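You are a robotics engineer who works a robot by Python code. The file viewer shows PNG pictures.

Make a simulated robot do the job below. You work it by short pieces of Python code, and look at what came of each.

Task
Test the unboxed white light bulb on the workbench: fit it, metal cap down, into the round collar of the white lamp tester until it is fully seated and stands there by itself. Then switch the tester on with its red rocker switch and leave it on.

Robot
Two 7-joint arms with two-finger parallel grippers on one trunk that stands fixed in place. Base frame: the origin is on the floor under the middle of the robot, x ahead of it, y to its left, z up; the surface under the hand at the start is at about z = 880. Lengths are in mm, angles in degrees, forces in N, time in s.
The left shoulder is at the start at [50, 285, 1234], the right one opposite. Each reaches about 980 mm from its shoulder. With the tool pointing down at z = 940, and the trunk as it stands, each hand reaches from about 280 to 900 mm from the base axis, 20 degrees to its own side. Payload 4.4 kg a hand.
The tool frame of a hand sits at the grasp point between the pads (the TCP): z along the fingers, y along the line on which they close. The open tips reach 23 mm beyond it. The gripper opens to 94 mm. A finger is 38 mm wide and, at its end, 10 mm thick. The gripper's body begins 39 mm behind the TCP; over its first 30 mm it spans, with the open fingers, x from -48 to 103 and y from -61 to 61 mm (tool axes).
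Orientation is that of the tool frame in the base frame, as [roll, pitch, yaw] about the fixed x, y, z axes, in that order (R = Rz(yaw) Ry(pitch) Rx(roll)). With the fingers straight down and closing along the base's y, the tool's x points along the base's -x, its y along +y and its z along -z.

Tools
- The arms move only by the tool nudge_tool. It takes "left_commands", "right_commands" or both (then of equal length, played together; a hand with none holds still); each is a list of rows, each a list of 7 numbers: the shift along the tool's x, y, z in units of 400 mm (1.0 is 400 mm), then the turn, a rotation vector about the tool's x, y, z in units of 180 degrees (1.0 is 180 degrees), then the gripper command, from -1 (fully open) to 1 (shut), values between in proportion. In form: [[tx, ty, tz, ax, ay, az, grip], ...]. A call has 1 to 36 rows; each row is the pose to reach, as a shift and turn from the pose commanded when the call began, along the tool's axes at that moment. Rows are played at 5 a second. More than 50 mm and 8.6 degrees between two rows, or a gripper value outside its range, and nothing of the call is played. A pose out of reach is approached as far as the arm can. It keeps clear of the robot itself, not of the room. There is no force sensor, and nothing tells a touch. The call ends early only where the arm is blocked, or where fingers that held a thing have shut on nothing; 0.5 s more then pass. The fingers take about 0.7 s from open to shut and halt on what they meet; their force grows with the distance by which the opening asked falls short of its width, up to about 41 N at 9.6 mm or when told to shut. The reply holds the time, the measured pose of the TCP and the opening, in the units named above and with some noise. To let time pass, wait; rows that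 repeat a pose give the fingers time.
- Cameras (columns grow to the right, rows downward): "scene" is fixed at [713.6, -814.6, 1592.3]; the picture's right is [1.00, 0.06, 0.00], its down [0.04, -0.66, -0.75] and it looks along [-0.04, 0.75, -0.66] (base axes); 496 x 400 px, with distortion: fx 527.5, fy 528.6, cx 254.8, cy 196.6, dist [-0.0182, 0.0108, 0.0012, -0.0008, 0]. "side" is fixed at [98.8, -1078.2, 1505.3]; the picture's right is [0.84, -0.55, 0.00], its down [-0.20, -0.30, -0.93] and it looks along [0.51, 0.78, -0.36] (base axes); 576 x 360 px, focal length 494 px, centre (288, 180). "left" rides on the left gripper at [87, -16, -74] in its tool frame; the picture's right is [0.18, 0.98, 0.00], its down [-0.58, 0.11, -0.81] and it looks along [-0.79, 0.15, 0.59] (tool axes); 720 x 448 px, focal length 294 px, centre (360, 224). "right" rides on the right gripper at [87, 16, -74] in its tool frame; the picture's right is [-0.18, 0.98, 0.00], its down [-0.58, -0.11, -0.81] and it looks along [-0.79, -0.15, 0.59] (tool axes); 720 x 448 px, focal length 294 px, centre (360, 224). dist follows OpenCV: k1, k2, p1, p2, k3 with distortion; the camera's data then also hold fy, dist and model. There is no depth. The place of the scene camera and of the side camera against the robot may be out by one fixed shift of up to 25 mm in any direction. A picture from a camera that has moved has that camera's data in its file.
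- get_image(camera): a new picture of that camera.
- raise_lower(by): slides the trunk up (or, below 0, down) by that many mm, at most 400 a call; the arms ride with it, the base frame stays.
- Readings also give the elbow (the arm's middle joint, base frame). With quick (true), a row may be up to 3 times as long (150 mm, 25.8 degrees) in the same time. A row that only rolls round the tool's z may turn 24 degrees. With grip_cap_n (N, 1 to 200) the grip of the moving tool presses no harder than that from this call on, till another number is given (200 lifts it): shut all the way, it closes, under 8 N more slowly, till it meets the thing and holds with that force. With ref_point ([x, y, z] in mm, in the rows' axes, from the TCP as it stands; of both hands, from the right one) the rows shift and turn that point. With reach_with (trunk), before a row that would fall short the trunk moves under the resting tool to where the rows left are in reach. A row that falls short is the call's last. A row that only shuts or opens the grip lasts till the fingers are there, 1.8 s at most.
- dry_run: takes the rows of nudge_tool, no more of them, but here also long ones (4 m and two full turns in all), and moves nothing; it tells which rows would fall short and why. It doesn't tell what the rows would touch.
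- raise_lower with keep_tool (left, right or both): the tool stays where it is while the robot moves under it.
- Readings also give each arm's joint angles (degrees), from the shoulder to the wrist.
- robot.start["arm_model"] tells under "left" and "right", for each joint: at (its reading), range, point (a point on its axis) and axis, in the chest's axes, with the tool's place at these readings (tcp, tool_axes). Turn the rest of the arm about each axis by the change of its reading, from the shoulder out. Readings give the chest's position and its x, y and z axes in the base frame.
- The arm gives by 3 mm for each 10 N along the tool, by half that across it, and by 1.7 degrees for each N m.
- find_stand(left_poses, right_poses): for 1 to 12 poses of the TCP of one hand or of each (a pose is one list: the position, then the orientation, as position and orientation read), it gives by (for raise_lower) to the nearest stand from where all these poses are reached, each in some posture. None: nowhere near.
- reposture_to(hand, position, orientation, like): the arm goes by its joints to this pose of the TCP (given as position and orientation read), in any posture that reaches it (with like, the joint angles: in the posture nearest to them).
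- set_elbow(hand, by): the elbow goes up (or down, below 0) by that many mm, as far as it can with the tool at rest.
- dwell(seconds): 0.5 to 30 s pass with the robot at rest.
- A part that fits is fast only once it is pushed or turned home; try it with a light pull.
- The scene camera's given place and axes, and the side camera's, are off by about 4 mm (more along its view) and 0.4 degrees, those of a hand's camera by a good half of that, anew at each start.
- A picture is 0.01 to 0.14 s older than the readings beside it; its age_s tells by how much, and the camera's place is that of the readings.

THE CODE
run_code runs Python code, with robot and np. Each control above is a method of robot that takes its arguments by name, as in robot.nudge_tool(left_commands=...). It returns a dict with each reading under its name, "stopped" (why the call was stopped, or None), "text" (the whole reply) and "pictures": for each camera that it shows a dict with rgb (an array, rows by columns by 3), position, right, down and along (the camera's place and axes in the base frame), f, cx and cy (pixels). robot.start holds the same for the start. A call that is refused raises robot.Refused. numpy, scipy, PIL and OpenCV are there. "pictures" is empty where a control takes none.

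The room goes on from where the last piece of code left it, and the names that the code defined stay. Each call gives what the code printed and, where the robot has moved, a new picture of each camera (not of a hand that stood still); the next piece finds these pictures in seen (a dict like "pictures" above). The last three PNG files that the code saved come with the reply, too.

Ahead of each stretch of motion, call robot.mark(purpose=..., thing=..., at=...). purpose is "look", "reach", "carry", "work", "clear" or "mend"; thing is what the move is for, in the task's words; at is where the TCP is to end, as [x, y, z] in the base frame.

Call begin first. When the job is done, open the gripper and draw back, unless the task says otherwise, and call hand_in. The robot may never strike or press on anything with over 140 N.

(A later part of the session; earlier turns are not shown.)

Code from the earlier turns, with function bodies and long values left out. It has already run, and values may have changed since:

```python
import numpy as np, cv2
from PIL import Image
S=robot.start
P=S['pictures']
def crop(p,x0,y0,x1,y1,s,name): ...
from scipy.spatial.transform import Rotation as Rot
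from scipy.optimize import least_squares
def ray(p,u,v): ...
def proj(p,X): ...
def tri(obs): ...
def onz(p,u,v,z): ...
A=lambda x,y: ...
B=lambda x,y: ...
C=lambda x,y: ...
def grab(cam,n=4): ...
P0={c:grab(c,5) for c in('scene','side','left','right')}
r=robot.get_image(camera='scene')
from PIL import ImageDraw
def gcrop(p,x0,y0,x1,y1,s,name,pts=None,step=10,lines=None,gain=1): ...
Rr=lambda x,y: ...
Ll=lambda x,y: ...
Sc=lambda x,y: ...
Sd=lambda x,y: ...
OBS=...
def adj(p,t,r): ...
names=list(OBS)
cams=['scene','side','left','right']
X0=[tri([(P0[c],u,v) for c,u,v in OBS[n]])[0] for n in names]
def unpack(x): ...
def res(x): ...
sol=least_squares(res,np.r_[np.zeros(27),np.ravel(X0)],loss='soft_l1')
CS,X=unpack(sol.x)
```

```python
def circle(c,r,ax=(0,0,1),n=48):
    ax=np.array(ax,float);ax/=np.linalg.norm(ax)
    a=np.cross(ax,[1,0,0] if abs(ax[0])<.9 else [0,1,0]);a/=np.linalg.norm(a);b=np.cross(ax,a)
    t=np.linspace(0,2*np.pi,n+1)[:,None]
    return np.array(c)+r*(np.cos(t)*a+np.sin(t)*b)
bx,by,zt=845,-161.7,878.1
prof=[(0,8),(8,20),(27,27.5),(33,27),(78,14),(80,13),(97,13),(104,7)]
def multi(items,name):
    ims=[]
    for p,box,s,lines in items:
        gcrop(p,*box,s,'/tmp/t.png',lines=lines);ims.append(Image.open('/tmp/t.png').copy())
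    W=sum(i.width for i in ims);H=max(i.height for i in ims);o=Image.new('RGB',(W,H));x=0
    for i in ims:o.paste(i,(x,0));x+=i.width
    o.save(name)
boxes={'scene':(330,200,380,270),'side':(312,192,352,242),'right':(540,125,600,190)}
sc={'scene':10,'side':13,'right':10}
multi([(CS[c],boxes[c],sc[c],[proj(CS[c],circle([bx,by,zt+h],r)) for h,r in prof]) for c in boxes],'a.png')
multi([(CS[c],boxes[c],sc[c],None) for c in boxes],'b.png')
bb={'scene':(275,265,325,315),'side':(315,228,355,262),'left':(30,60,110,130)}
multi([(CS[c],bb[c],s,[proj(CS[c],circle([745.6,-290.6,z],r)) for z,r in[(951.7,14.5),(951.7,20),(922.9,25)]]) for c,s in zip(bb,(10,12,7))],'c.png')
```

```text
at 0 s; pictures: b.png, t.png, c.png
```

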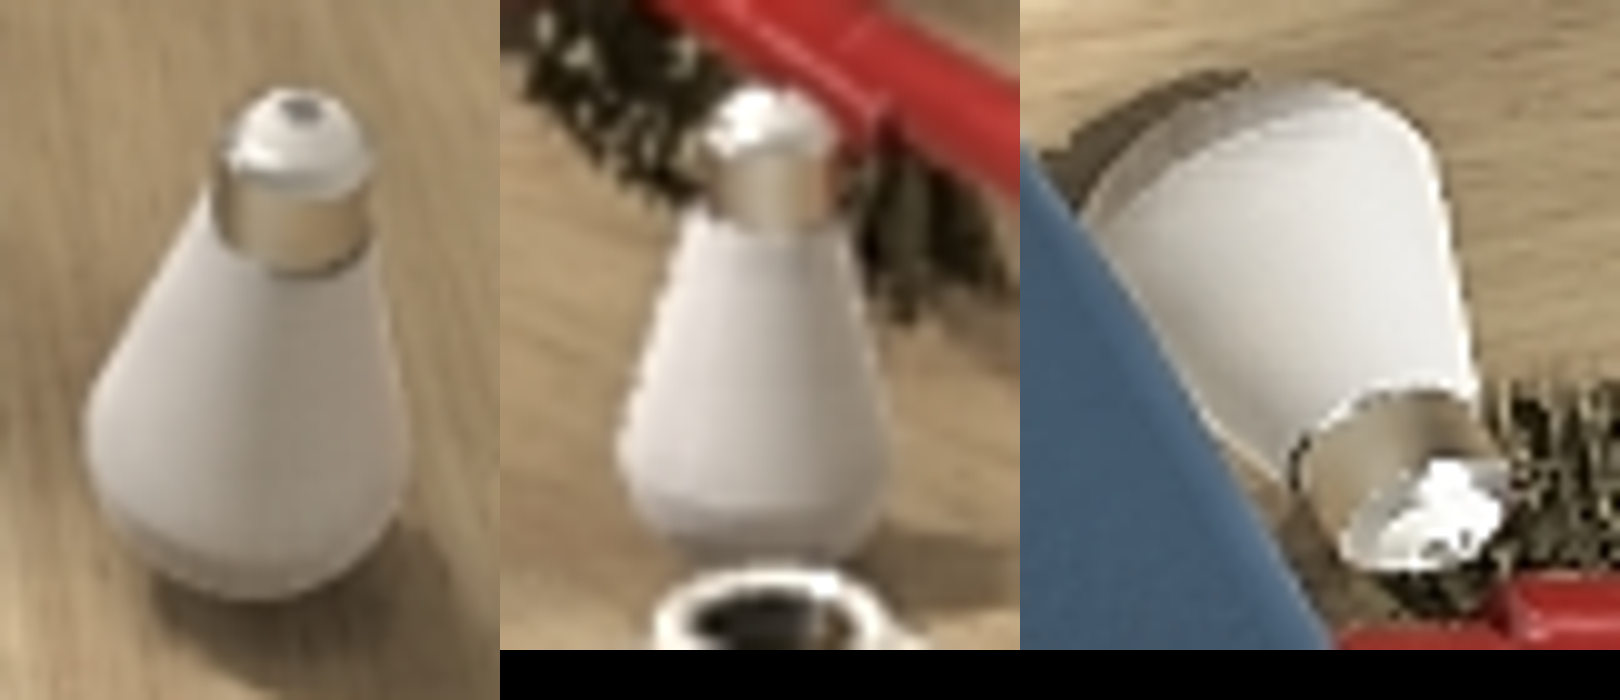

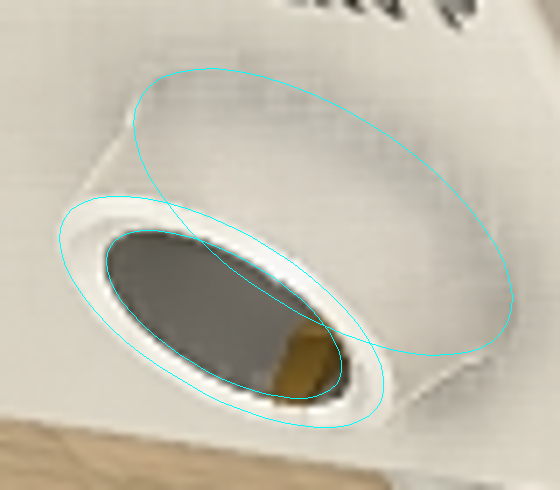

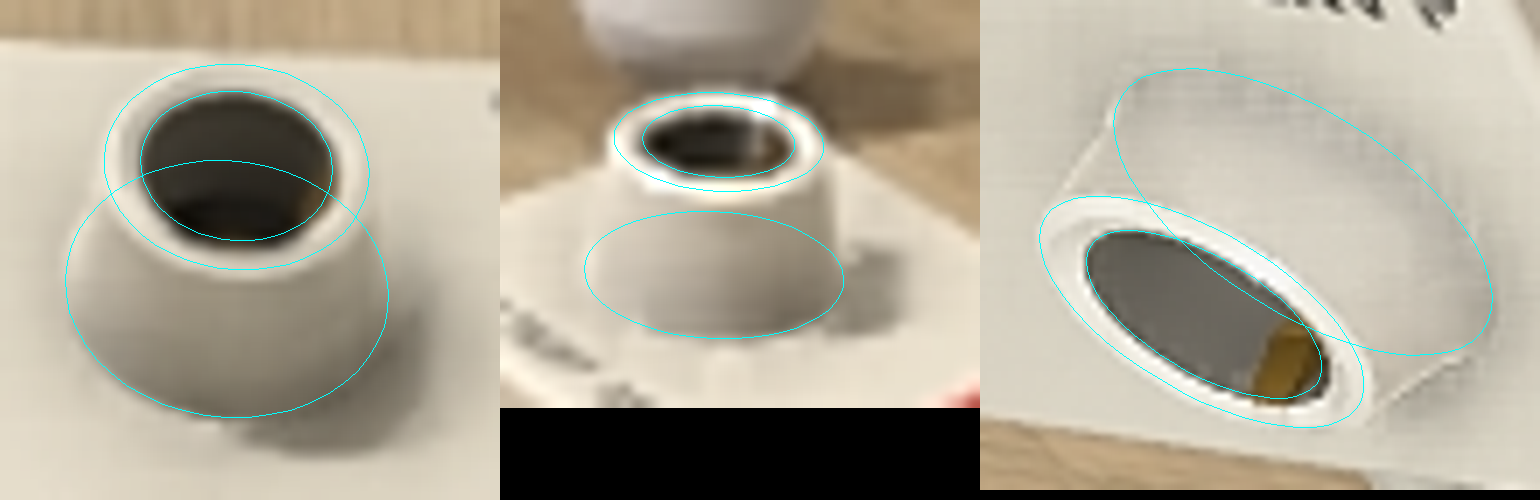

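View /workdir/runs/start0/a.png

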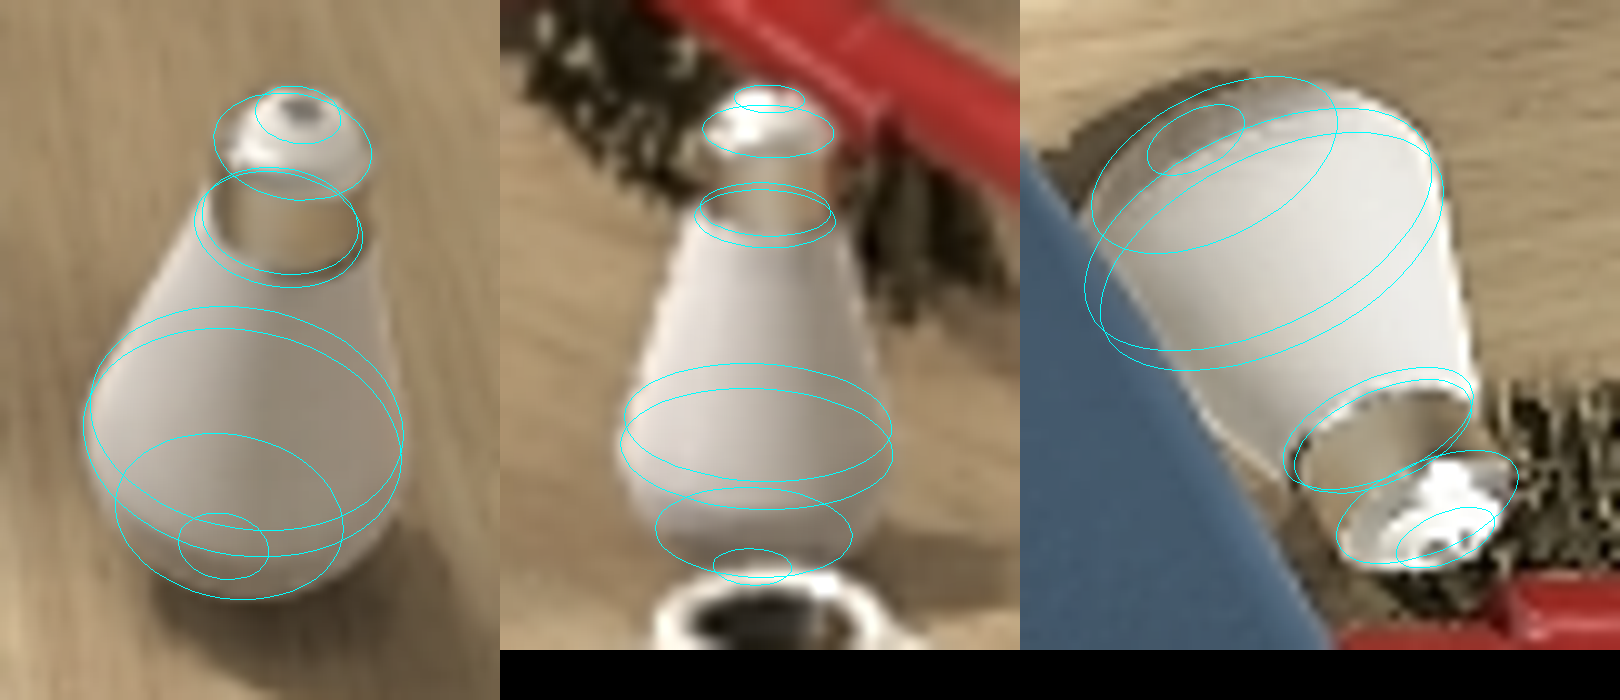

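```python
AM=S['arm_model']
def fk(hand,q,chest=np.array([0,0,1234.])):
    m=AM[hand];R=np.eye(3);t=np.zeros(3);pts=[]
    for i in range(7):
        a=np.array(m['axis'][i]);a=a/np.linalg.norm(a);p=np.array(m['point'][i])
        pts.append(R@p+t+chest)
        Ri=Rot.from_rotvec(a*np.radians(q[i]-m['at'][i])).as_matrix()
        t=t+R@(p-Ri@p);R=R@Ri
    return R@np.array(m['tcp'])+t+chest,R@np.array(m['tool_axes']).T,np.array(pts)
def ik(hand,p,R,q0,w=0.03):
    lo,hi=np.array(AM[hand]['range']).T
    def f(q):
        a,b,_=fk(hand,q)
        return np.r_[a-p,np.degrees(Rot.from_matrix(b@R.T).as_rotvec())*3,w*(q-q0)*np.array([2,2,1.5,1.5,1,1,1])]
    s=least_squares(f,np.clip(q0,lo+.01,hi-.01),bounds=(lo,hi));return s.x,np.linalg.norm(s.fun[:6])
def eul(o):return Rot.from_euler('xyz',o,degrees=True).as_matrix()
def rv(v):return Rot.from_rotvec(np.radians(np.array(v,float))).as_matrix()
RD=eul([180,0,180])
def Rtool(az,th,roll=0): # tool z at azimuth az, th below the horizontal; roll 0: camera under
    return rv([0,0,az])@rv([0,-(90-th),0])@RD@rv([0,0,roll])
def follow(hand,q,p0,R0,p1,R1,n=12,rot=None,show=False):
    d=Rot.from_matrix(R1@R0.T).as_rotvec() if rot is None else np.radians(rot);E=0
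    for s in np.linspace(0,1,n+1)[1:]:
        q,e=ik(hand,p0+(p1-p0)*s,Rot.from_rotvec(d*s).as_matrix()@R0,q);E=max(E,e)
        if show:print(q.round(0),round(e,1))
    return q,E
qL=np.array(AM['left']['at']);qR=np.array(AM['right']['at'])
pL,RL,_=fk('left',qL);pR,RR,_=fk('right',qR)
for az,th,roll in[(-30,30,0),(-15,30,0),(0,30,0),(-15,35,0),(-30,15,179),(-30,15,-179),(-45,15,179),(-45,15,-179),(-50,10,-179)]:
    p1=np.array([842,-161,985.]);R1=Rtool(az,th,roll)
    q,E=follow('left',qL,pL,RL,p1,R1)
    print(az,th,roll,q.round(0),round(E,1),fk('left',q)[2][[3,5]].round(0).tolist())
    ax=np.array([np.cos(np.radians(az)),np.sin(np.radians(az)),0])
    for ang in(-90,-135,-180,180):
        q2,E=follow('left',q,p1,R1,np.array([700,-150,1120.]),None if 0 else R1,rot=ax*ang)
        print('   ',ang,q2.round(0),round(E,1),fk('left',q2)[2][[3,5]].round(0).tolist())
```

```text
-30 30 0 [  78.  -10.  -95.   39. -136.   26. -132.] 0.0 [[451.0, 195.0, 1146.0], [720.0, -91.0, 1066.0]]
    -90 [  63.    9.  -67.   81. -134.   12.  -76.] 0.0 [[424.0, 333.0, 1049.0], [619.0, -10.0, 1120.0]]
    -135 [  43.   -3.  -45.   78.  -58.    4. -141.] 0.1 [[347.0, 248.0, 939.0], [607.0, -30.0, 1063.0]]
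    -180 [  29.  -23.  -24.   76.  -15.    8. -172.] 2.9 [[252.0, 113.0, 908.0], [580.0, -77.0, 1039.0]]
    180 [ 118.  -23. -147.   84. -164.   83. -172.] 111.9 [[395.0, 111.0, 1400.0], [525.0, -111.0, 1092.0]]
-15 30 0 [  79.  -14.  -98.   36. -148.   38. -110.] 0.0 [[445.0, 166.0, 1151.0], [706.0, -125.0, 1066.0]]
    -90 [  45.   -3.  -45.   84. -164.   29.  -76.] 0.2 [[357.0, 245.0, 949.0], [585.0, -35.0, 1120.0]]
    -135 [  33.  -16.  -31.   80. -164.    5.  -60.] 0.1 [[280.0, 158.0, 906.0], [579.0, -58.0, 1063.0]]
    -180 [  30.  -23.  -30.   74. -121.  -21.  -70.] 0.1 [[259.0, 112.0, 913.0], [565.0, -114.0, 1039.0]]
    180 [ 116.  -23. -147.   83. -164.   87. -172.] 115.2 [[401.0, 111.0, 1386.0], [528.0, -114.0, 1080.0]]
0 30 0 [  78.  -21. -101.   27. -150.   48. -100.] 0.0 [[427.0, 117.0, 1153.0], [702.0, -161.0, 1066.0]]
    -90 [ 122.  -20. -147.   85. -164.   54.   63.] 27.3 [[389.0, 128.0, 1428.0], [548.0, -94.0, 1135.0]]
    -135 [ 116.  -23. -147.   80. -164.   77.  104.] 43.5 [[401.0, 111.0, 1386.0], [541.0, -119.0, 1089.0]]
    -180 [ 108.  -23. -144.   72. -164.   93.  141.] 51.3 [[419.0, 110.0, 1334.0], [551.0, -149.0, 1058.0]]
    180 [ 113.  -23. -147.   81. -163.   91. -172.] 132.4 [[408.0, 111.0, 1370.0], [533.0, -118.0, 1067.0]]
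-15 35 0 [  79.  -15.  -97.   34. -139.   39. -119.] 0.0 [[443.0, 158.0, 1156.0], [714.0, -127.0, 1078.0]]
    -90 [  56.    5.  -60.   84. -164.   22.  -57.] 0.0 [[404.0, 307.0, 1008.0], [596.0, -26.0, 1120.0]]
    -135 [  36.  -11.  -36.   78. -163.   -0.  -54.] 0.0 [[305.0, 192.0, 913.0], [589.0, -52.0, 1054.0]]
    -180 [  33.  -20.  -34.   71. -126.  -28.  -61.] 0.0 [[278.0, 132.0, 915.0], [572.0, -116.0, 1027.0]]
    180 [ 114.  -23. -147.   81. -164.   91. -172.] 118.1 [[405.0, 111.0, 1376.0], [532.0, -117.0, 1072.0]]
-30 15 179 [  52.  -21.  -23.   41. -164.   20.   -8.] 12.0 [[369.0, 130.0, 1008.0], [714.0, -72.0, 1024.0]]
    -90 [  34.  -20.  -23.   84. -155.   36.   68.] 9.1 [[283.0, 133.0, 919.0], [585.0, -35.0, 1120.0]]
    -135 [  30.  -23.  -22.   83. -150.   23.  101.] 6.3 [[259.0, 114.0, 911.0], [579.0, -46.0, 1090.0]]
    -180 [  29.  -23.  -24.   82. -164.   12.  158.] 10.8 [[252.0, 114.0, 907.0], [571.0, -62.0, 1073.0]]
    180 [  40.   -7.  -39.   81. -164.   12. -172.] 53.6 [[327.0, 220.0, 925.0], [593.0, -35.0, 1082.0]]
-30 15 -179 [  52.  -21.  -23.   41. -164.   20.  -10.] 12.0 [[369.0, 130.0, 1008.0], [714.0, -72.0, 1024.0]]
    -90 [  34.  -20.  -23.   84. -155.   36.   66.] 9.1 [[283.0, 133.0, 919.0], [585.0, -35.0, 1120.0]]
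    -135 [  30.  -23.  -22.   83. -150.   23.   99.] 6.3 [[259.0, 114.0, 911.0], [579.0, -46.0, 1090.0]]
    -180 [  29.  -23.  -24.   82. -164.   12.  156.] 10.8 [[252.0, 114.0, 907.0], [571.0, -62.0, 1073.0]]
    180 [  41.   -6.  -40.   81. -164.   12. -172.] 53.6 [[332.0, 227.0, 928.0], [595.0, -33.0, 1084.0]]
-45 15 179 [  68.   -7.  -77.   39. -113.    8.   -2.] 0.2 [[437.0, 215.0, 1086.0], [732.0, -50.0, 1027.0]]
    -90 [  54.    4.  -53.   81. -123.   21.   81.] 0.0 [[395.0, 298.0, 994.0], [619.0, -10.0, 1120.0]]
    -135 [ 65.  10. -75.  80. -55. -12.  73.] 0.1 [[431.0, 339.0, 1064.0], [610.0, -18.0, 1090.0]]
    -180 [ 47.   0. -52.  81. -29. -12.  65.] 0.0 [[366.0, 270.0, 957.0], [589.0, -39.0, 1078.0]]
    180 [  40.   -6.  -41.   81. -164.   10. -172.] 13.2 [[330.0, 226.0, 926.0], [590.0, -38.0, 1078.0]]
-45 15 -179 [  68.   -7.  -77.   39. -113.    8.   -4.] 0.1 [[437.0, 215.0, 1086.0], [731.0, -50.0, 1027.0]]
    -90 [  54.    4.  -53.   81. -123.   21.   79.] 0.0 [[395.0, 298.0, 994.0], [619.0, -10.0, 1120.0]]
    -135 [ 65.  10. -75.  80. -55. -12.  71.] 0.1 [[431.0, 339.0, 1064.0], [610.0, -18.0, 1090.0]]
    -180 [ 47.   0. -52.  81. -29. -12.  63.] 0.0 [[366.0, 270.0, 957.0], [589.0, -39.0, 1078.0]]
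    180 [  41.   -5.  -42.   81. -164.   10. -172.] 13.2 [[336.0, 233.0, 930.0], [592.0, -37.0, 1079.0]]
-50 10 -179 [ 65.  -8. -69.  36. -56.  10. -70.] 0.0 [[429.0, 208.0, 1069.0], [739.0, -39.0, 1013.0]]
    -90 [ 74.  12. -84.  81. -13.  -8.  -4.] 0.0 [[450.0, 353.0, 1123.0], [619.0, -10.0, 1120.0]]
    -135 [ 61.   9. -68.  81.  -3.  -7.  14.] 0.0 [[419.0, 330.0, 1038.0], [613.0, -15.0, 1100.0]]
    -180 [ 49.   2. -53.  82.   8. -12.  30.] 0.0 [[377.0, 283.0, 969.0], [597.0, -28.0, 1092.0]]
    180 [ 112.   -9. -147.   79.  -45.  -55. -172.] 31.2 [[438.0, 208.0, 1376.0], [620.0, -16.0, 1099.0]]
at 0 s; pictures: none, as the robot has not moved
```

```python
import os
def multi(items,name):
    ims=[]
    for p,box,s,lines in items:
        x0,y0,x1,y1=box
        im=Image.fromarray(np.clip(np.asarray(p['rgb']),0,255).astype(np.uint8)).crop(box).resize(((x1-x0)*s,(y1-y0)*s),Image.BICUBIC)
        d=ImageDraw.Draw(im)
        for L in (lines or []): d.line([((u-x0+.5)*s,(v-y0+.5)*s) for u,v in L],fill=(0,255,255))
        ims.append(im)
    W=sum(i.width for i in ims);H=max(i.height for i in ims);o=Image.new('RGB',(W,H));x=0
    for i in ims:o.paste(i,(x,0));x+=i.width
    o.save(name)
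CMD={'left':[np.array([589.7,16.7,1179.9]),RD.copy(),-1.],'right':[np.array([521.9,-477.4,1255.8]),RD.copy(),-1.]}
def gv(w):return float(np.clip(1-2*w/94,-1,1))
def torows(hand,poses):
    p0,R0,_=CMD[hand]
    return [list(map(float,np.r_[R0.T@(p-p0)/400,Rot.from_matrix(R0.T@R).as_rotvec()/np.pi,g])) for p,R,g in poses]
def ease(n,a=0.25):
    t=np.linspace(0,1,n*20+1);v=np.minimum(1,np.minimum(t,1-t)/a+.08);s=np.r_[0,np.cumsum((v[1:]+v[:-1])/2)];return (s/s[-1])[20::20]
def bez(pts,s):
    pts=[np.array(p,float) for p in pts]
    while len(pts)>1:pts=[a+(b-a)*s for a,b in zip(pts[:-1],pts[1:])]
    return pts[0]
def slerp(R0,R1,s):return Rot.from_rotvec(Rot.from_matrix(R1@R0.T).as_rotvec()*s).as_matrix()@R0
def path(start,p1,R1,g1,n,via=()):
    p0,R0,g0=start
    return [(bez([p0,*via,p1],s),slerp(R0,R1,s),g0+(g1-g0)*s) for s in ease(n)]
def steps(hand,poses):
    L=[tuple(CMD[hand])]+list(poses)
    return round(max(np.linalg.norm(a[0]-b[0]) for a,b in zip(L[:-1],L[1:])),1),round(max(np.degrees(Rot.from_matrix(a[1].T@b[1]).magnitude()) for a,b in zip(L[:-1],L[1:])),1)
def go(left=None,right=None,**kw):
    a={}
    if left is not None:a['left_commands']=torows('left',left)
    if right is not None:a['right_commands']=torows('right',right)
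    r=robot.nudge_tool(**a,**kw)
    for h,ps in(('left',left),('right',right)):
        if ps is not None:
            CMD[h]=[np.array(ps[-1][0]),np.array(ps[-1][1]),ps[-1][2]]
            print(h,'cmd',CMD[h][0].round(1),'err',(np.array(r[h+'_position'])-CMD[h][0]).round(1),np.degrees(Rot.from_matrix(eul(r[h+'_orientation'])@CMD[h][1].T).as_rotvec()).round(1))
    print(r['stopped']);print(r['text']);return r
Rg=Rtool(-32,28)
Pg=np.array([845.3,-161.7,964.])-19*Rg[:,0]-13*Rg[:,2]
Ppre=Pg-65*Rg[:,2]
print(Pg,Ppre)
q1,E=follow('left',qL,pL,RL,Ppre,Rg);print(q1.round(0),E)
q2,E=follow('left',q1,Ppre,Rg,Pg,Rg);print(q2.round(0),E)
for az,th,roll in[(-75,5,-140),(-80,5,-150),(-80,10,-135),(-85,0,-160)]:
    Ph=np.array([710,-190,1090.]);q=q2;ps=[]
    for s in np.linspace(0,1,13)[1:]:
        p=bez([Pg,Pg+[0,0,90],Ph],s);R=Rtool(-32+(az+32)*s,28+(th-28)*s,roll*s)
        q,e=ik('left',p,R,q);ps.append((p,R,0))
    g=R@Rg.T@[0,0,-1]
    print(az,th,roll,q.round(0),round(e,1),'g',g.round(2),fk('left',q)[2][3].round(0))
    ax=np.cross([0,0,1],g);Rh=Rot.from_rotvec(ax/np.linalg.norm(ax)*np.arccos(g[2])).as_matrix()@RD
    qq,E=follow('right',qR,pR,RR,Ph+82*g,Rh);print('  right',qq.round(0),round(E,1))
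    qq,E=follow('right',qq,Ph+82*g,Rh,np.array([745.6,-290.6,1004]),RD);print('  right',qq.round(0),round(E,1),fk('right',qq)[2][3].round(0))
    print(robot.dry_run(left_commands=torows('left',path(CMD['left'],Ppre,Rg,0,6)+[(Pg,Rg,0)]+ps))['text'])
```

```text
[ 843.13038851 -160.34427627  986.87913458] [ 794.45955688 -129.93136525 1017.39478616]
[  79.    2.  -94.   62. -148.   33. -120.] 0.006789179174873169
[  78.   -9.  -96.   39. -137.   23. -132.] 0.00626030359501953
-75 5 -140 [  67.    4.  -72.   67.  -58.   20. -100.] 0.0 g [-0.41 -0.66  0.63] [ 440.  294. 1077.]
  right [-55. 136.  41.  99. 155. -22.   5.] 0.0
  right [-66. 147.  42.  82. 117. -51.  34.] 49.8 [ 384. -503. 1367.]
every row is in reach
-80 5 -150 [ 68.   3. -71.  63. -49.  26. -99.] 0.0 g [-0.34 -0.6   0.72] [ 441.  288. 1080.]
  right [-53. 140.  39.  96. 153. -29.  12.] 0.0
  right [-66. 147.  42.  82. 117. -51.  34.] 49.8 [ 384. -503. 1367.]
every row is in reach
-80 10 -135 [  70.    3.  -74.   64.  -56.   27. -105.] 0.0 g [-0.52 -0.67  0.53] [ 448.  291. 1098.]
  right [-57. 132.  43. 104. 151. -12.   4.] 0.0
  right [-66. 147.  42.  82. 117. -51.  34.] 49.8 [ 384. -503. 1367.]
every row is in reach
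-85 0 -160 [  66.    1.  -68.   59.  -39.   33. -102.] 0.0 g [-0.26 -0.49  0.83] [ 437.  276. 1069.]
  right [-51. 146.  38.  92. 148. -38.  20.] 0.0
  right [-66. 147.  42.  82. 117. -51.  34.] 49.8 [ 384. -503. 1367.]
every row is in reach
at 0 s; pictures: scene, side
```

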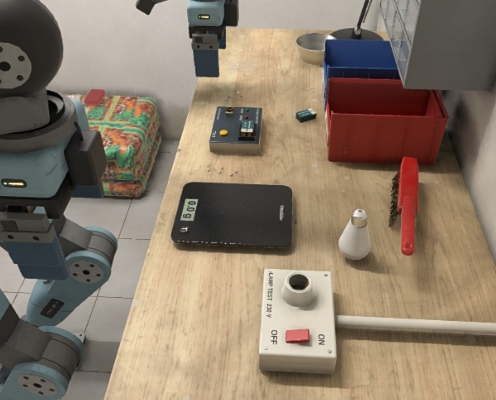

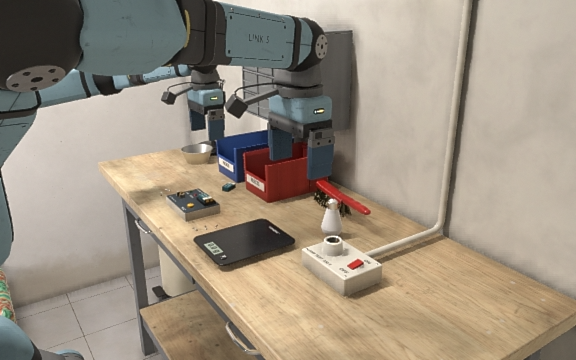

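```python
Rlh=Rtool(-80,5,-150);Ph=np.array([710,-190,1090.]);g=Rlh@Rg.T@[0,0,-1]
def Rcoax(g,R0=RD):
    ax=np.cross([0,0,1],g);return Rot.from_rotvec(ax/np.linalg.norm(ax)*np.arccos(g[2])).as_matrix()@R0
Rh=Rcoax(g)
r=robot.dry_run(right_commands=torows('right',[(Ph+170*g,Rh,-1),(Ph+82*g,Rh,-1),(np.array([745.6,-290.6,1060]),RD,0),(np.array([745.6,-290.6,998]),RD,0)]));print({k:v for k,v in r.items() if k!='pictures'})
r=robot.dry_run(right_commands=torows('right',[(np.array([757,-370,1060]),RD,0),(np.array([757,-370,945]),RD,0)]));print(r['text'])
for q0 in([85,35,-80,95,90,-60,0],[85,35,-80,95,-90,60,170],[60,40,-60,95,120,-40,0],[110,40,-110,95,120,-40,0]):
    qt,e=ik('right',Ph+170*g,Rh,np.array(q0,float));print(qt.round(0),round(e,1),fk('right',qt)[2][3].round(0))
    for s in np.linspace(0,1,6):
        a,b,c=fk('right',qR+(qt-qR)*s);print('    ',a.round(0),b[:,2].round(2),c[3].round(0))
    q,E=follow('right',qt,Ph+170*g,Rh,Ph+82*g,Rh);print('  ',q.round(0),round(E,1))
    q,E=follow('right',q,Ph+82*g,Rh,np.array([745.6,-290.6,998]),RD);print('  ',q.round(0),round(E,1),fk('right',q)[2][3].round(0))
```

```text
{'stopped': None, 'text': 'right hand would fall short: row 3, 4 (row 3: joint 1, 2 at its end (1 is at the shoulder); short by 33.0 mm and 12.0 degrees; another posture of the arm reaches the last pose; with reach_with the robot looks for a place from which the rows are in reach)', 'right hand would fall short': 'row 3, 4 (row 3: joint 1, 2 at its end (1 is at the shoulder); short by 33.0 mm and 12.0 degrees; another posture of the arm reaches the last pose; with reach_with the robot looks for a place from which the rows are in reach)'}
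right hand would fall short: row 1, 2 (row 1: joint 1, 2 at its end (1 is at the shoulder); short by 21.0 mm and 0.0 degrees; another posture of the arm reaches the last pose; with reach_with the robot looks for a place from which the rows are in reach)
[ 87.  58. -73.  99. 105. -63.  39.] 0.0 [ 292. -629. 1227.]
     [ 522. -478. 1255.] [ 0.  0. -1.] [ 151. -620. 1467.]
     [ 489. -581. 1244.] [ 0.18  0.15 -0.97] [  65. -673. 1395.]
     [ 492. -606. 1192.] [ 0.31  0.33 -0.89] [  45. -701. 1295.]
     [ 544. -550. 1152.] [ 0.37  0.49 -0.79] [  96. -702. 1211.]
     [ 611. -434. 1161.] [ 0.36  0.59 -0.72] [ 192. -677. 1183.]
     [ 652. -292. 1213.] [ 0.34  0.6  -0.72] [ 292. -629. 1227.]
   [ 84.  51. -77.  96. 100. -56.  41.] 0.0
   [ 83.  34. -89.  69.  86. -85.  35.] 0.0 [ 407. -503. 1193.]
[ 137.   46. -147.   97.  -11.   37.  172.] 25.2 [ 268. -577. 1443.]
     [ 522. -478. 1255.] [ 0.  0. -1.] [ 151. -620. 1467.]
     [ 521. -673. 1220.] [ 0.5  -0.13 -0.85] [  40. -681. 1374.]
     [ 582. -689. 1143.] [ 0.82 -0.11 -0.56] [  51. -705. 1254.]
     [ 688. -526. 1145.] [ 0.95  0.24 -0.2 ] [ 155. -691. 1209.]
     [ 705. -322. 1194.] [ 0.67  0.73 -0.14] [ 260. -646. 1285.]
     [ 657. -293. 1210.] [ 0.31  0.69 -0.65] [ 268. -577. 1443.]
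   [ 130.   37. -147.   95.   -7.   28.  172.] 24.2
   [ 108.   21. -147.   60.  -29.   62.  172.] 69.3 [ 431. -428. 1338.]
[ 72.  53. -52.  99.  97. -73.  41.] 0.0 [ 306. -611. 1165.]
     [ 522. -478. 1255.] [ 0.  0. -1.] [ 151. -620. 1467.]
     [ 492. -575. 1245.] [ 0.17  0.14 -0.98] [  73. -675. 1390.]
     [ 495. -603. 1197.] [ 0.29  0.29 -0.91] [  55. -702. 1285.]
     [ 542. -555. 1156.] [ 0.35  0.45 -0.82] [ 102. -700. 1193.]
     [ 608. -444. 1160.] [ 0.36  0.56 -0.75] [ 197. -669. 1146.]
     [ 652. -292. 1213.] [ 0.34  0.6  -0.72] [ 306. -611. 1165.]
   [ 70.  47. -57.  96.  91. -67.  42.] 0.0
   [ 73.  32. -71.  69.  73. -94.  33.] 0.0 [ 401. -494. 1136.]
[ 116.   57. -112.   99.  124.  -48.   31.] 0.0 [ 273. -627. 1335.]
     [ 522. -478. 1255.] [ 0.  0. -1.] [ 151. -620. 1467.]
     [ 480. -593. 1235.] [ 0.21  0.22 -0.95] [  48. -674. 1393.]
     [ 491. -602. 1169.] [ 0.35  0.45 -0.82] [  35. -702. 1285.]
     [ 556. -515. 1134.] [ 0.38  0.63 -0.68] [ 105. -701. 1217.]
     [ 620. -388. 1157.] [ 0.33  0.69 -0.64] [ 208. -675. 1233.]
     [ 652. -292. 1213.] [ 0.34  0.6  -0.72] [ 273. -627. 1335.]
   [ 111.   49. -115.   96.  122.  -39.   32.] 0.0
   [ 102.   29. -124.   69.  112.  -68.   32.] 0.0 [ 419. -475. 1301.]
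at 0 s; pictures: scene, side
```

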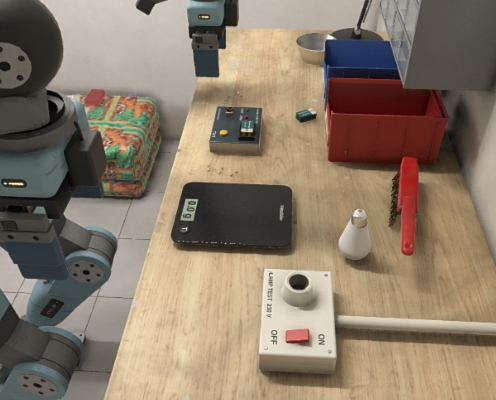

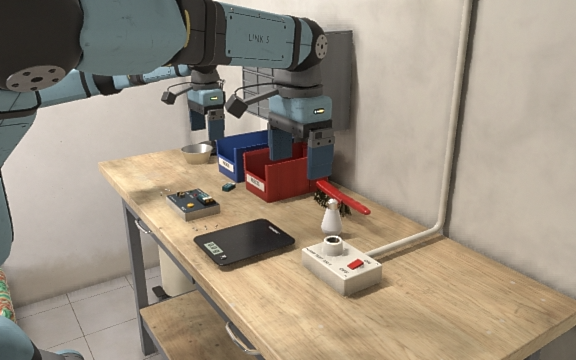

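```python
ps=path(CMD['left'],Ppre,Rg,gv(62),14,via=[Ppre-70*Rg[:,2]])
print(steps('left',ps))
print(min((p+R@np.array([103,-16,-39]))[2] for p,R,_ in ps))
robot.mark(purpose='reach',thing='white light bulb',at=Pg.round(1).tolist())
r=go(left=ps)
L1=grab('left',3)
prof=[(8,21),(26,28),(80,15),(80,13),(97,13),(104,7)]
multi([(L1,(160,0,560,300),3,[proj(L1,circle([845.3,-161.7,878.1+h],r_)) for h,r_ in prof])],'a.png')
print({a:b for a,b in L1.items() if a!='rgb'})
```

```text
(np.float64(36.1), np.float64(6.3))
944.7605750457993
left cmd [ 794.5 -129.9 1017.4] err [-0.4  1.6 -0.1] [0.3 0.2 0.2]
None
clock: 3.5
left_position: [794.1, -128.3, 1017.3]
left_orientation: [179.7, 61.7, 147.9]
left_grip_width: 60.9
left_joint angles: [78.1, 2.3, -91.4, 62.1, -148.3, 34.4, -122.5]
left_elbow: [460.9, 281.3, 1146.7]
right_position: [521.3, -477.5, 1256.1]
right_orientation: [180.0, 0.0, -179.9]
right_grip_width: 93.8
right_joint angles: [-19.3, 126.1, 21.6, 103.0, 122.8, -81.3, 23.4]
right_elbow: [150.7, -620.8, 1468.2]
left joints allow a turn about the tool's z of: [120.0, -330.0]
trunk travel left (down, up): [-314.0, 250.0]
chest position: [1.0, 0.3, 1233.6]
chest axes: [[1.0, 0.0, 0.0], [0.0, 1.0, 0.0], [0.0, 0.0, 1.0]]
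{'position': array([695.2, -87.9, 975.6]), 'right': array([ 0.4467,  0.8802, -0.1607]), 'down': array([-0.3123,  0.3218,  0.8939]), 'along': array([ 0.8384, -0.3491,  0.4186]), 'f': 294.1, 'cx': 360.0, 'cy': 224.0, 'age_s': 0.04}
at 3 s; pictures: scene, left, side, a.png
```

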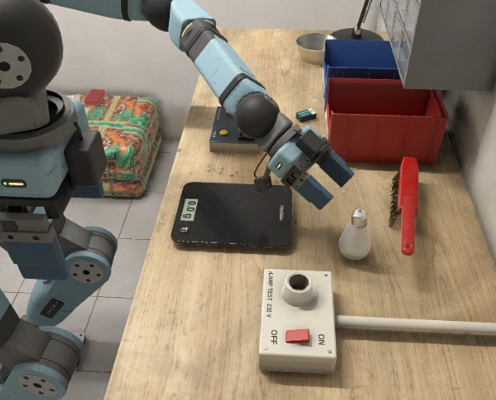

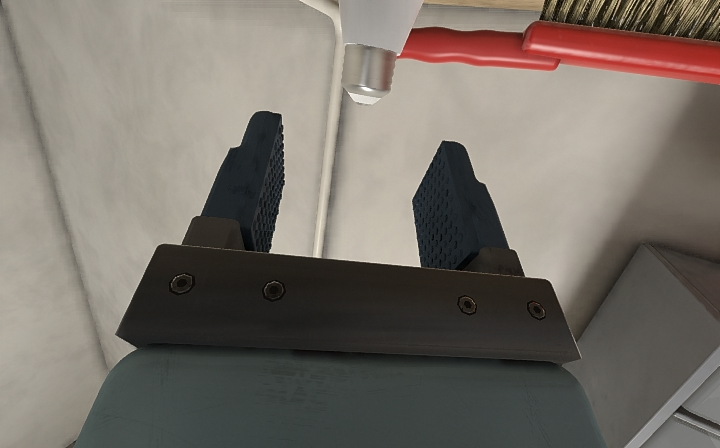

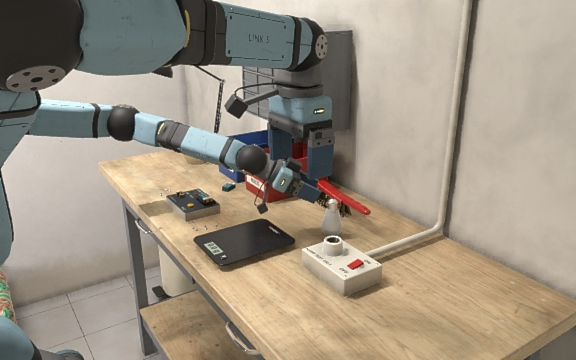

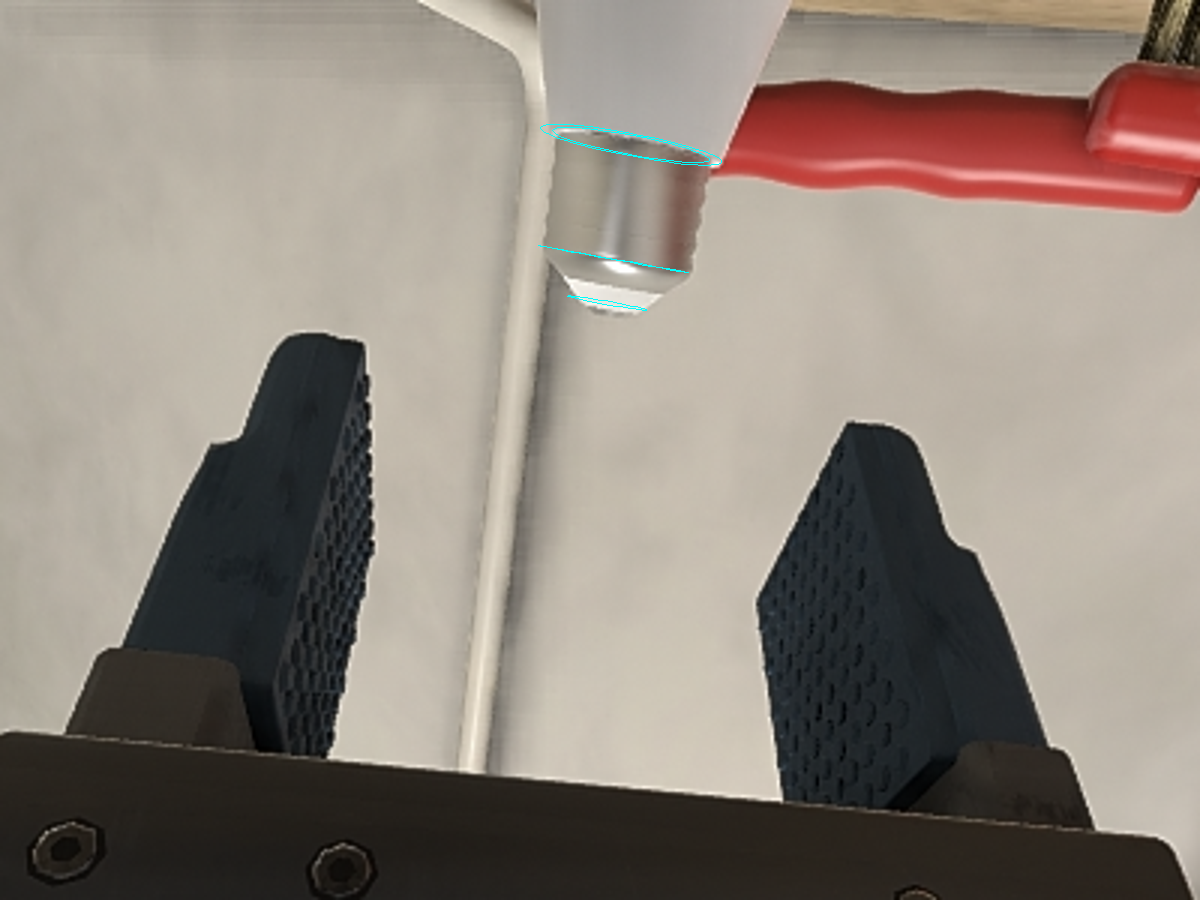

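```python
def toolcam(hand,p,R):
    s=-1 if hand=='left' else 1
    al=np.array([-0.7915,-s*0.1475,0.5931]);ri=np.array([-s*0.1835,0.983,0]);dn=np.cross(al,ri)
    return dict(position=p+R@np.array([87,16*s,-74.]),right=R@ri,down=R@dn,along=R@al,f=294.1,cx=360.,cy=224.)
tc=toolcam('left',Ppre,Rg);print(tc)
tc['rgb']=L1['rgb']
pads=lambda p,R,w:[np.array([p+R@np.array([x,s*w/2,z]) for x,z in[(19,-20),(19,23),(-19,23),(-19,-20)]]) for s in(-1,1)]
multi([(tc,(160,0,560,300),3,[proj(tc,circle([845.3,-161.7,878.1+h],r_)) for h,r_ in prof]+[proj(tc,a) for a in pads(Ppre,Rg,60.9)])],'a.png')
def fixed(c,n=2):
    q=dict(CS[c]);q['rgb']=grab(c,n)['rgb'];return q
s1=fixed('scene');s2=fixed('side')
multi([(s1,(240,130,390,270),5,[proj(s1,a) for a in pads(Ppre,Rg,60.9)]),(s2,(240,140,360,260),6,[proj(s2,a) for a in pads(Ppre,Rg,60.9)])],'b.png')
multi([(L1,(325,20,415,115),10,None)],'c.png')
```

```text
{'position': array([695.93328033, -87.23216914, 975.31924123]), 'right': array([ 0.44785296,  0.87928278, -0.16202088]), 'down': array([-0.31306002,  0.32395614,  0.89275032]), 'along': array([ 0.83738914, -0.34932999,  0.42040944]), 'f': 294.1, 'cx': 360.0, 'cy': 224.0}
at 3 s; pictures: a.png, b.png, c.png
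```

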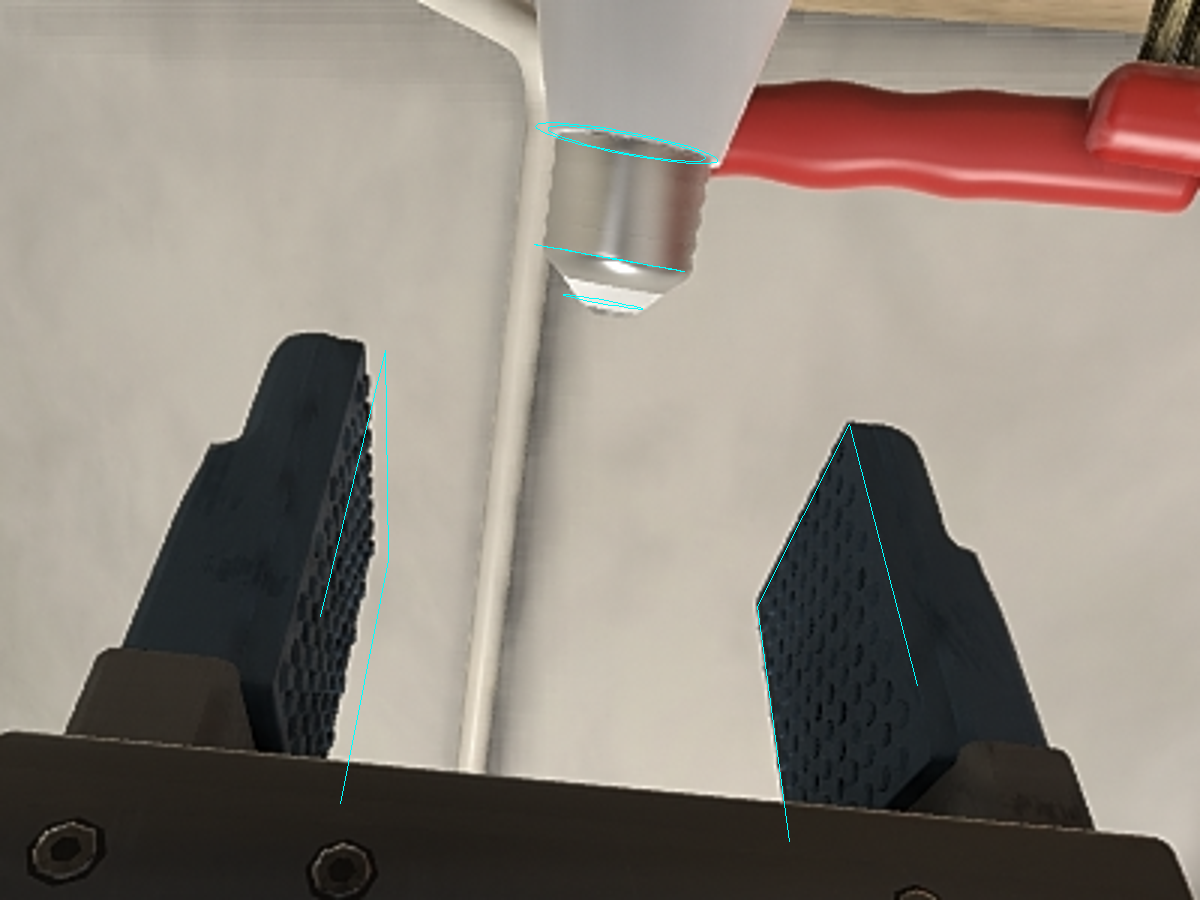

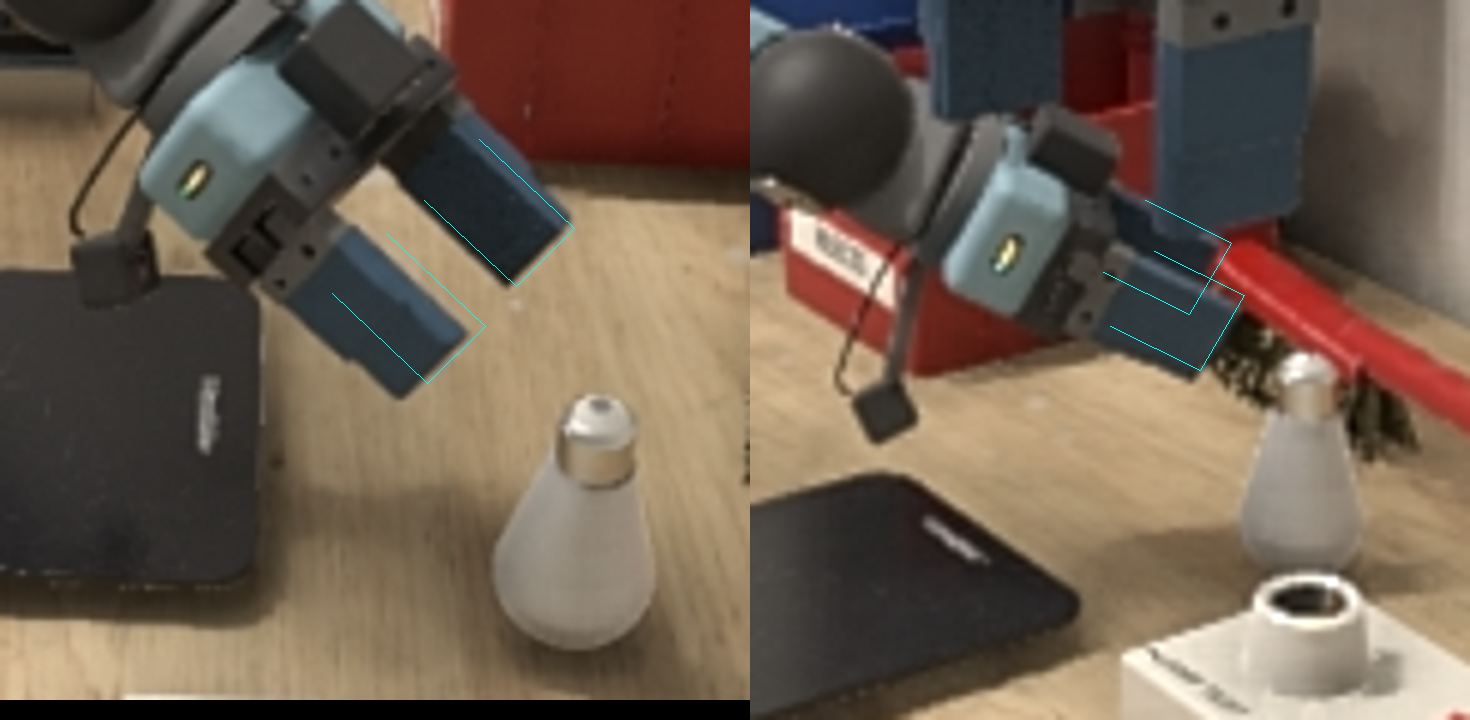

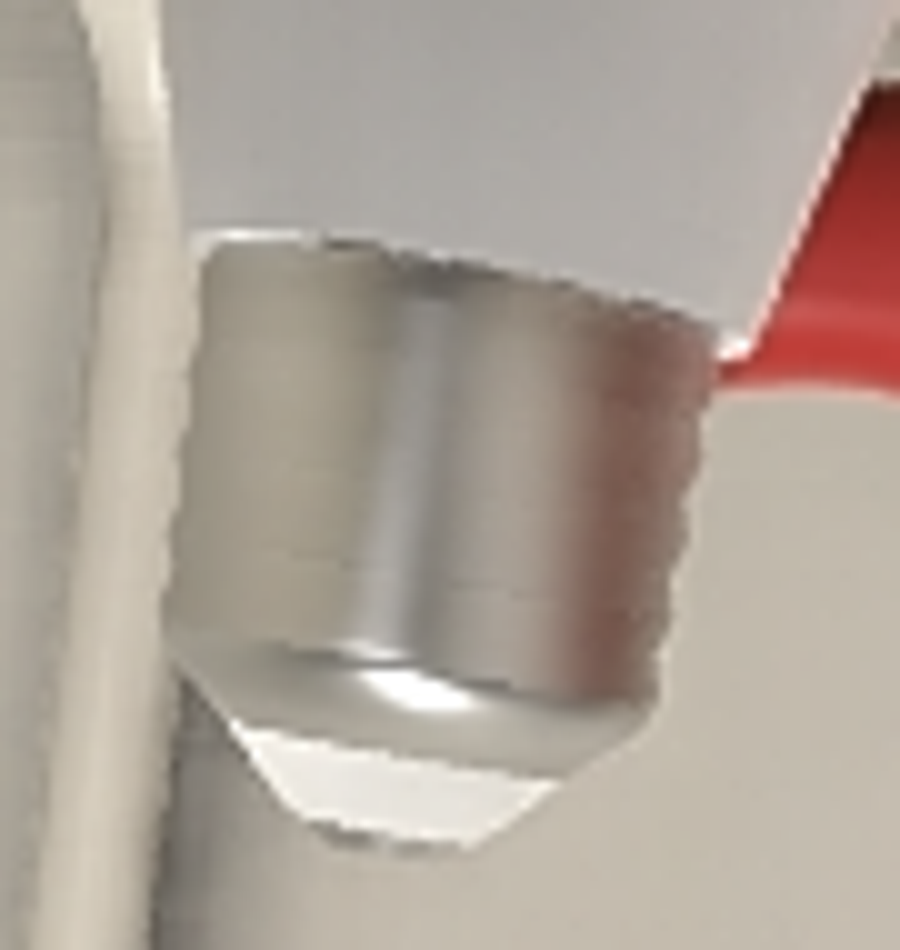

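```python
Pg2=Pg+1.6*Rg[:,1]+[0,0,-0.3]
ps=path(CMD['left'],Pg2,Rg,gv(44),6)
robot.mark(purpose='reach',thing='white light bulb',at=Pg2.round(1).tolist())
r=go(left=ps+[(Pg2,Rg,1.0)],grip_cap_n=25)
L2=grab('left',2);s1=fixed('scene');s2=fixed('side')
multi([(L2,(240,60,480,280),4,None)],'a.png')
multi([(s1,(270,150,400,280),6,None),(s2,(260,150,370,260),7,None)],'b.png')
```

```text
left cmd [ 844.  -159.   986.6] err [0.3 0.8 0.6] [0.2 0.2 0.1]
None
clock: 6.1
left_position: [844.3, -158.2, 987.2]
left_orientation: [179.8, 61.7, 147.9]
left_grip_width: 25.4
left_joint angles: [77.4, -8.8, -94.3, 39.4, -137.2, 23.5, -133.2]
left_elbow: [452.8, 200.4, 1139.4]
right_position: [521.4, -477.4, 1256.1]
right_orientation: [180.0, 0.0, -179.9]
right_grip_width: 93.8
right_joint angles: [-19.3, 126.1, 21.6, 103.0, 122.8, -81.3, 23.4]
right_elbow: [150.7, -620.8, 1468.2]
left joints allow a turn about the tool's z of: [90.0, -340.0]
trunk travel left (down, up): [-314.0, 250.0]
chest position: [1.0, 0.3, 1233.7]
chest axes: [[1.0, 0.0, 0.0], [0.0, 1.0, 0.0], [0.0, 0.0, 1.0]]
at 6 s; pictures: scene, left, side, a.png, b.png
```

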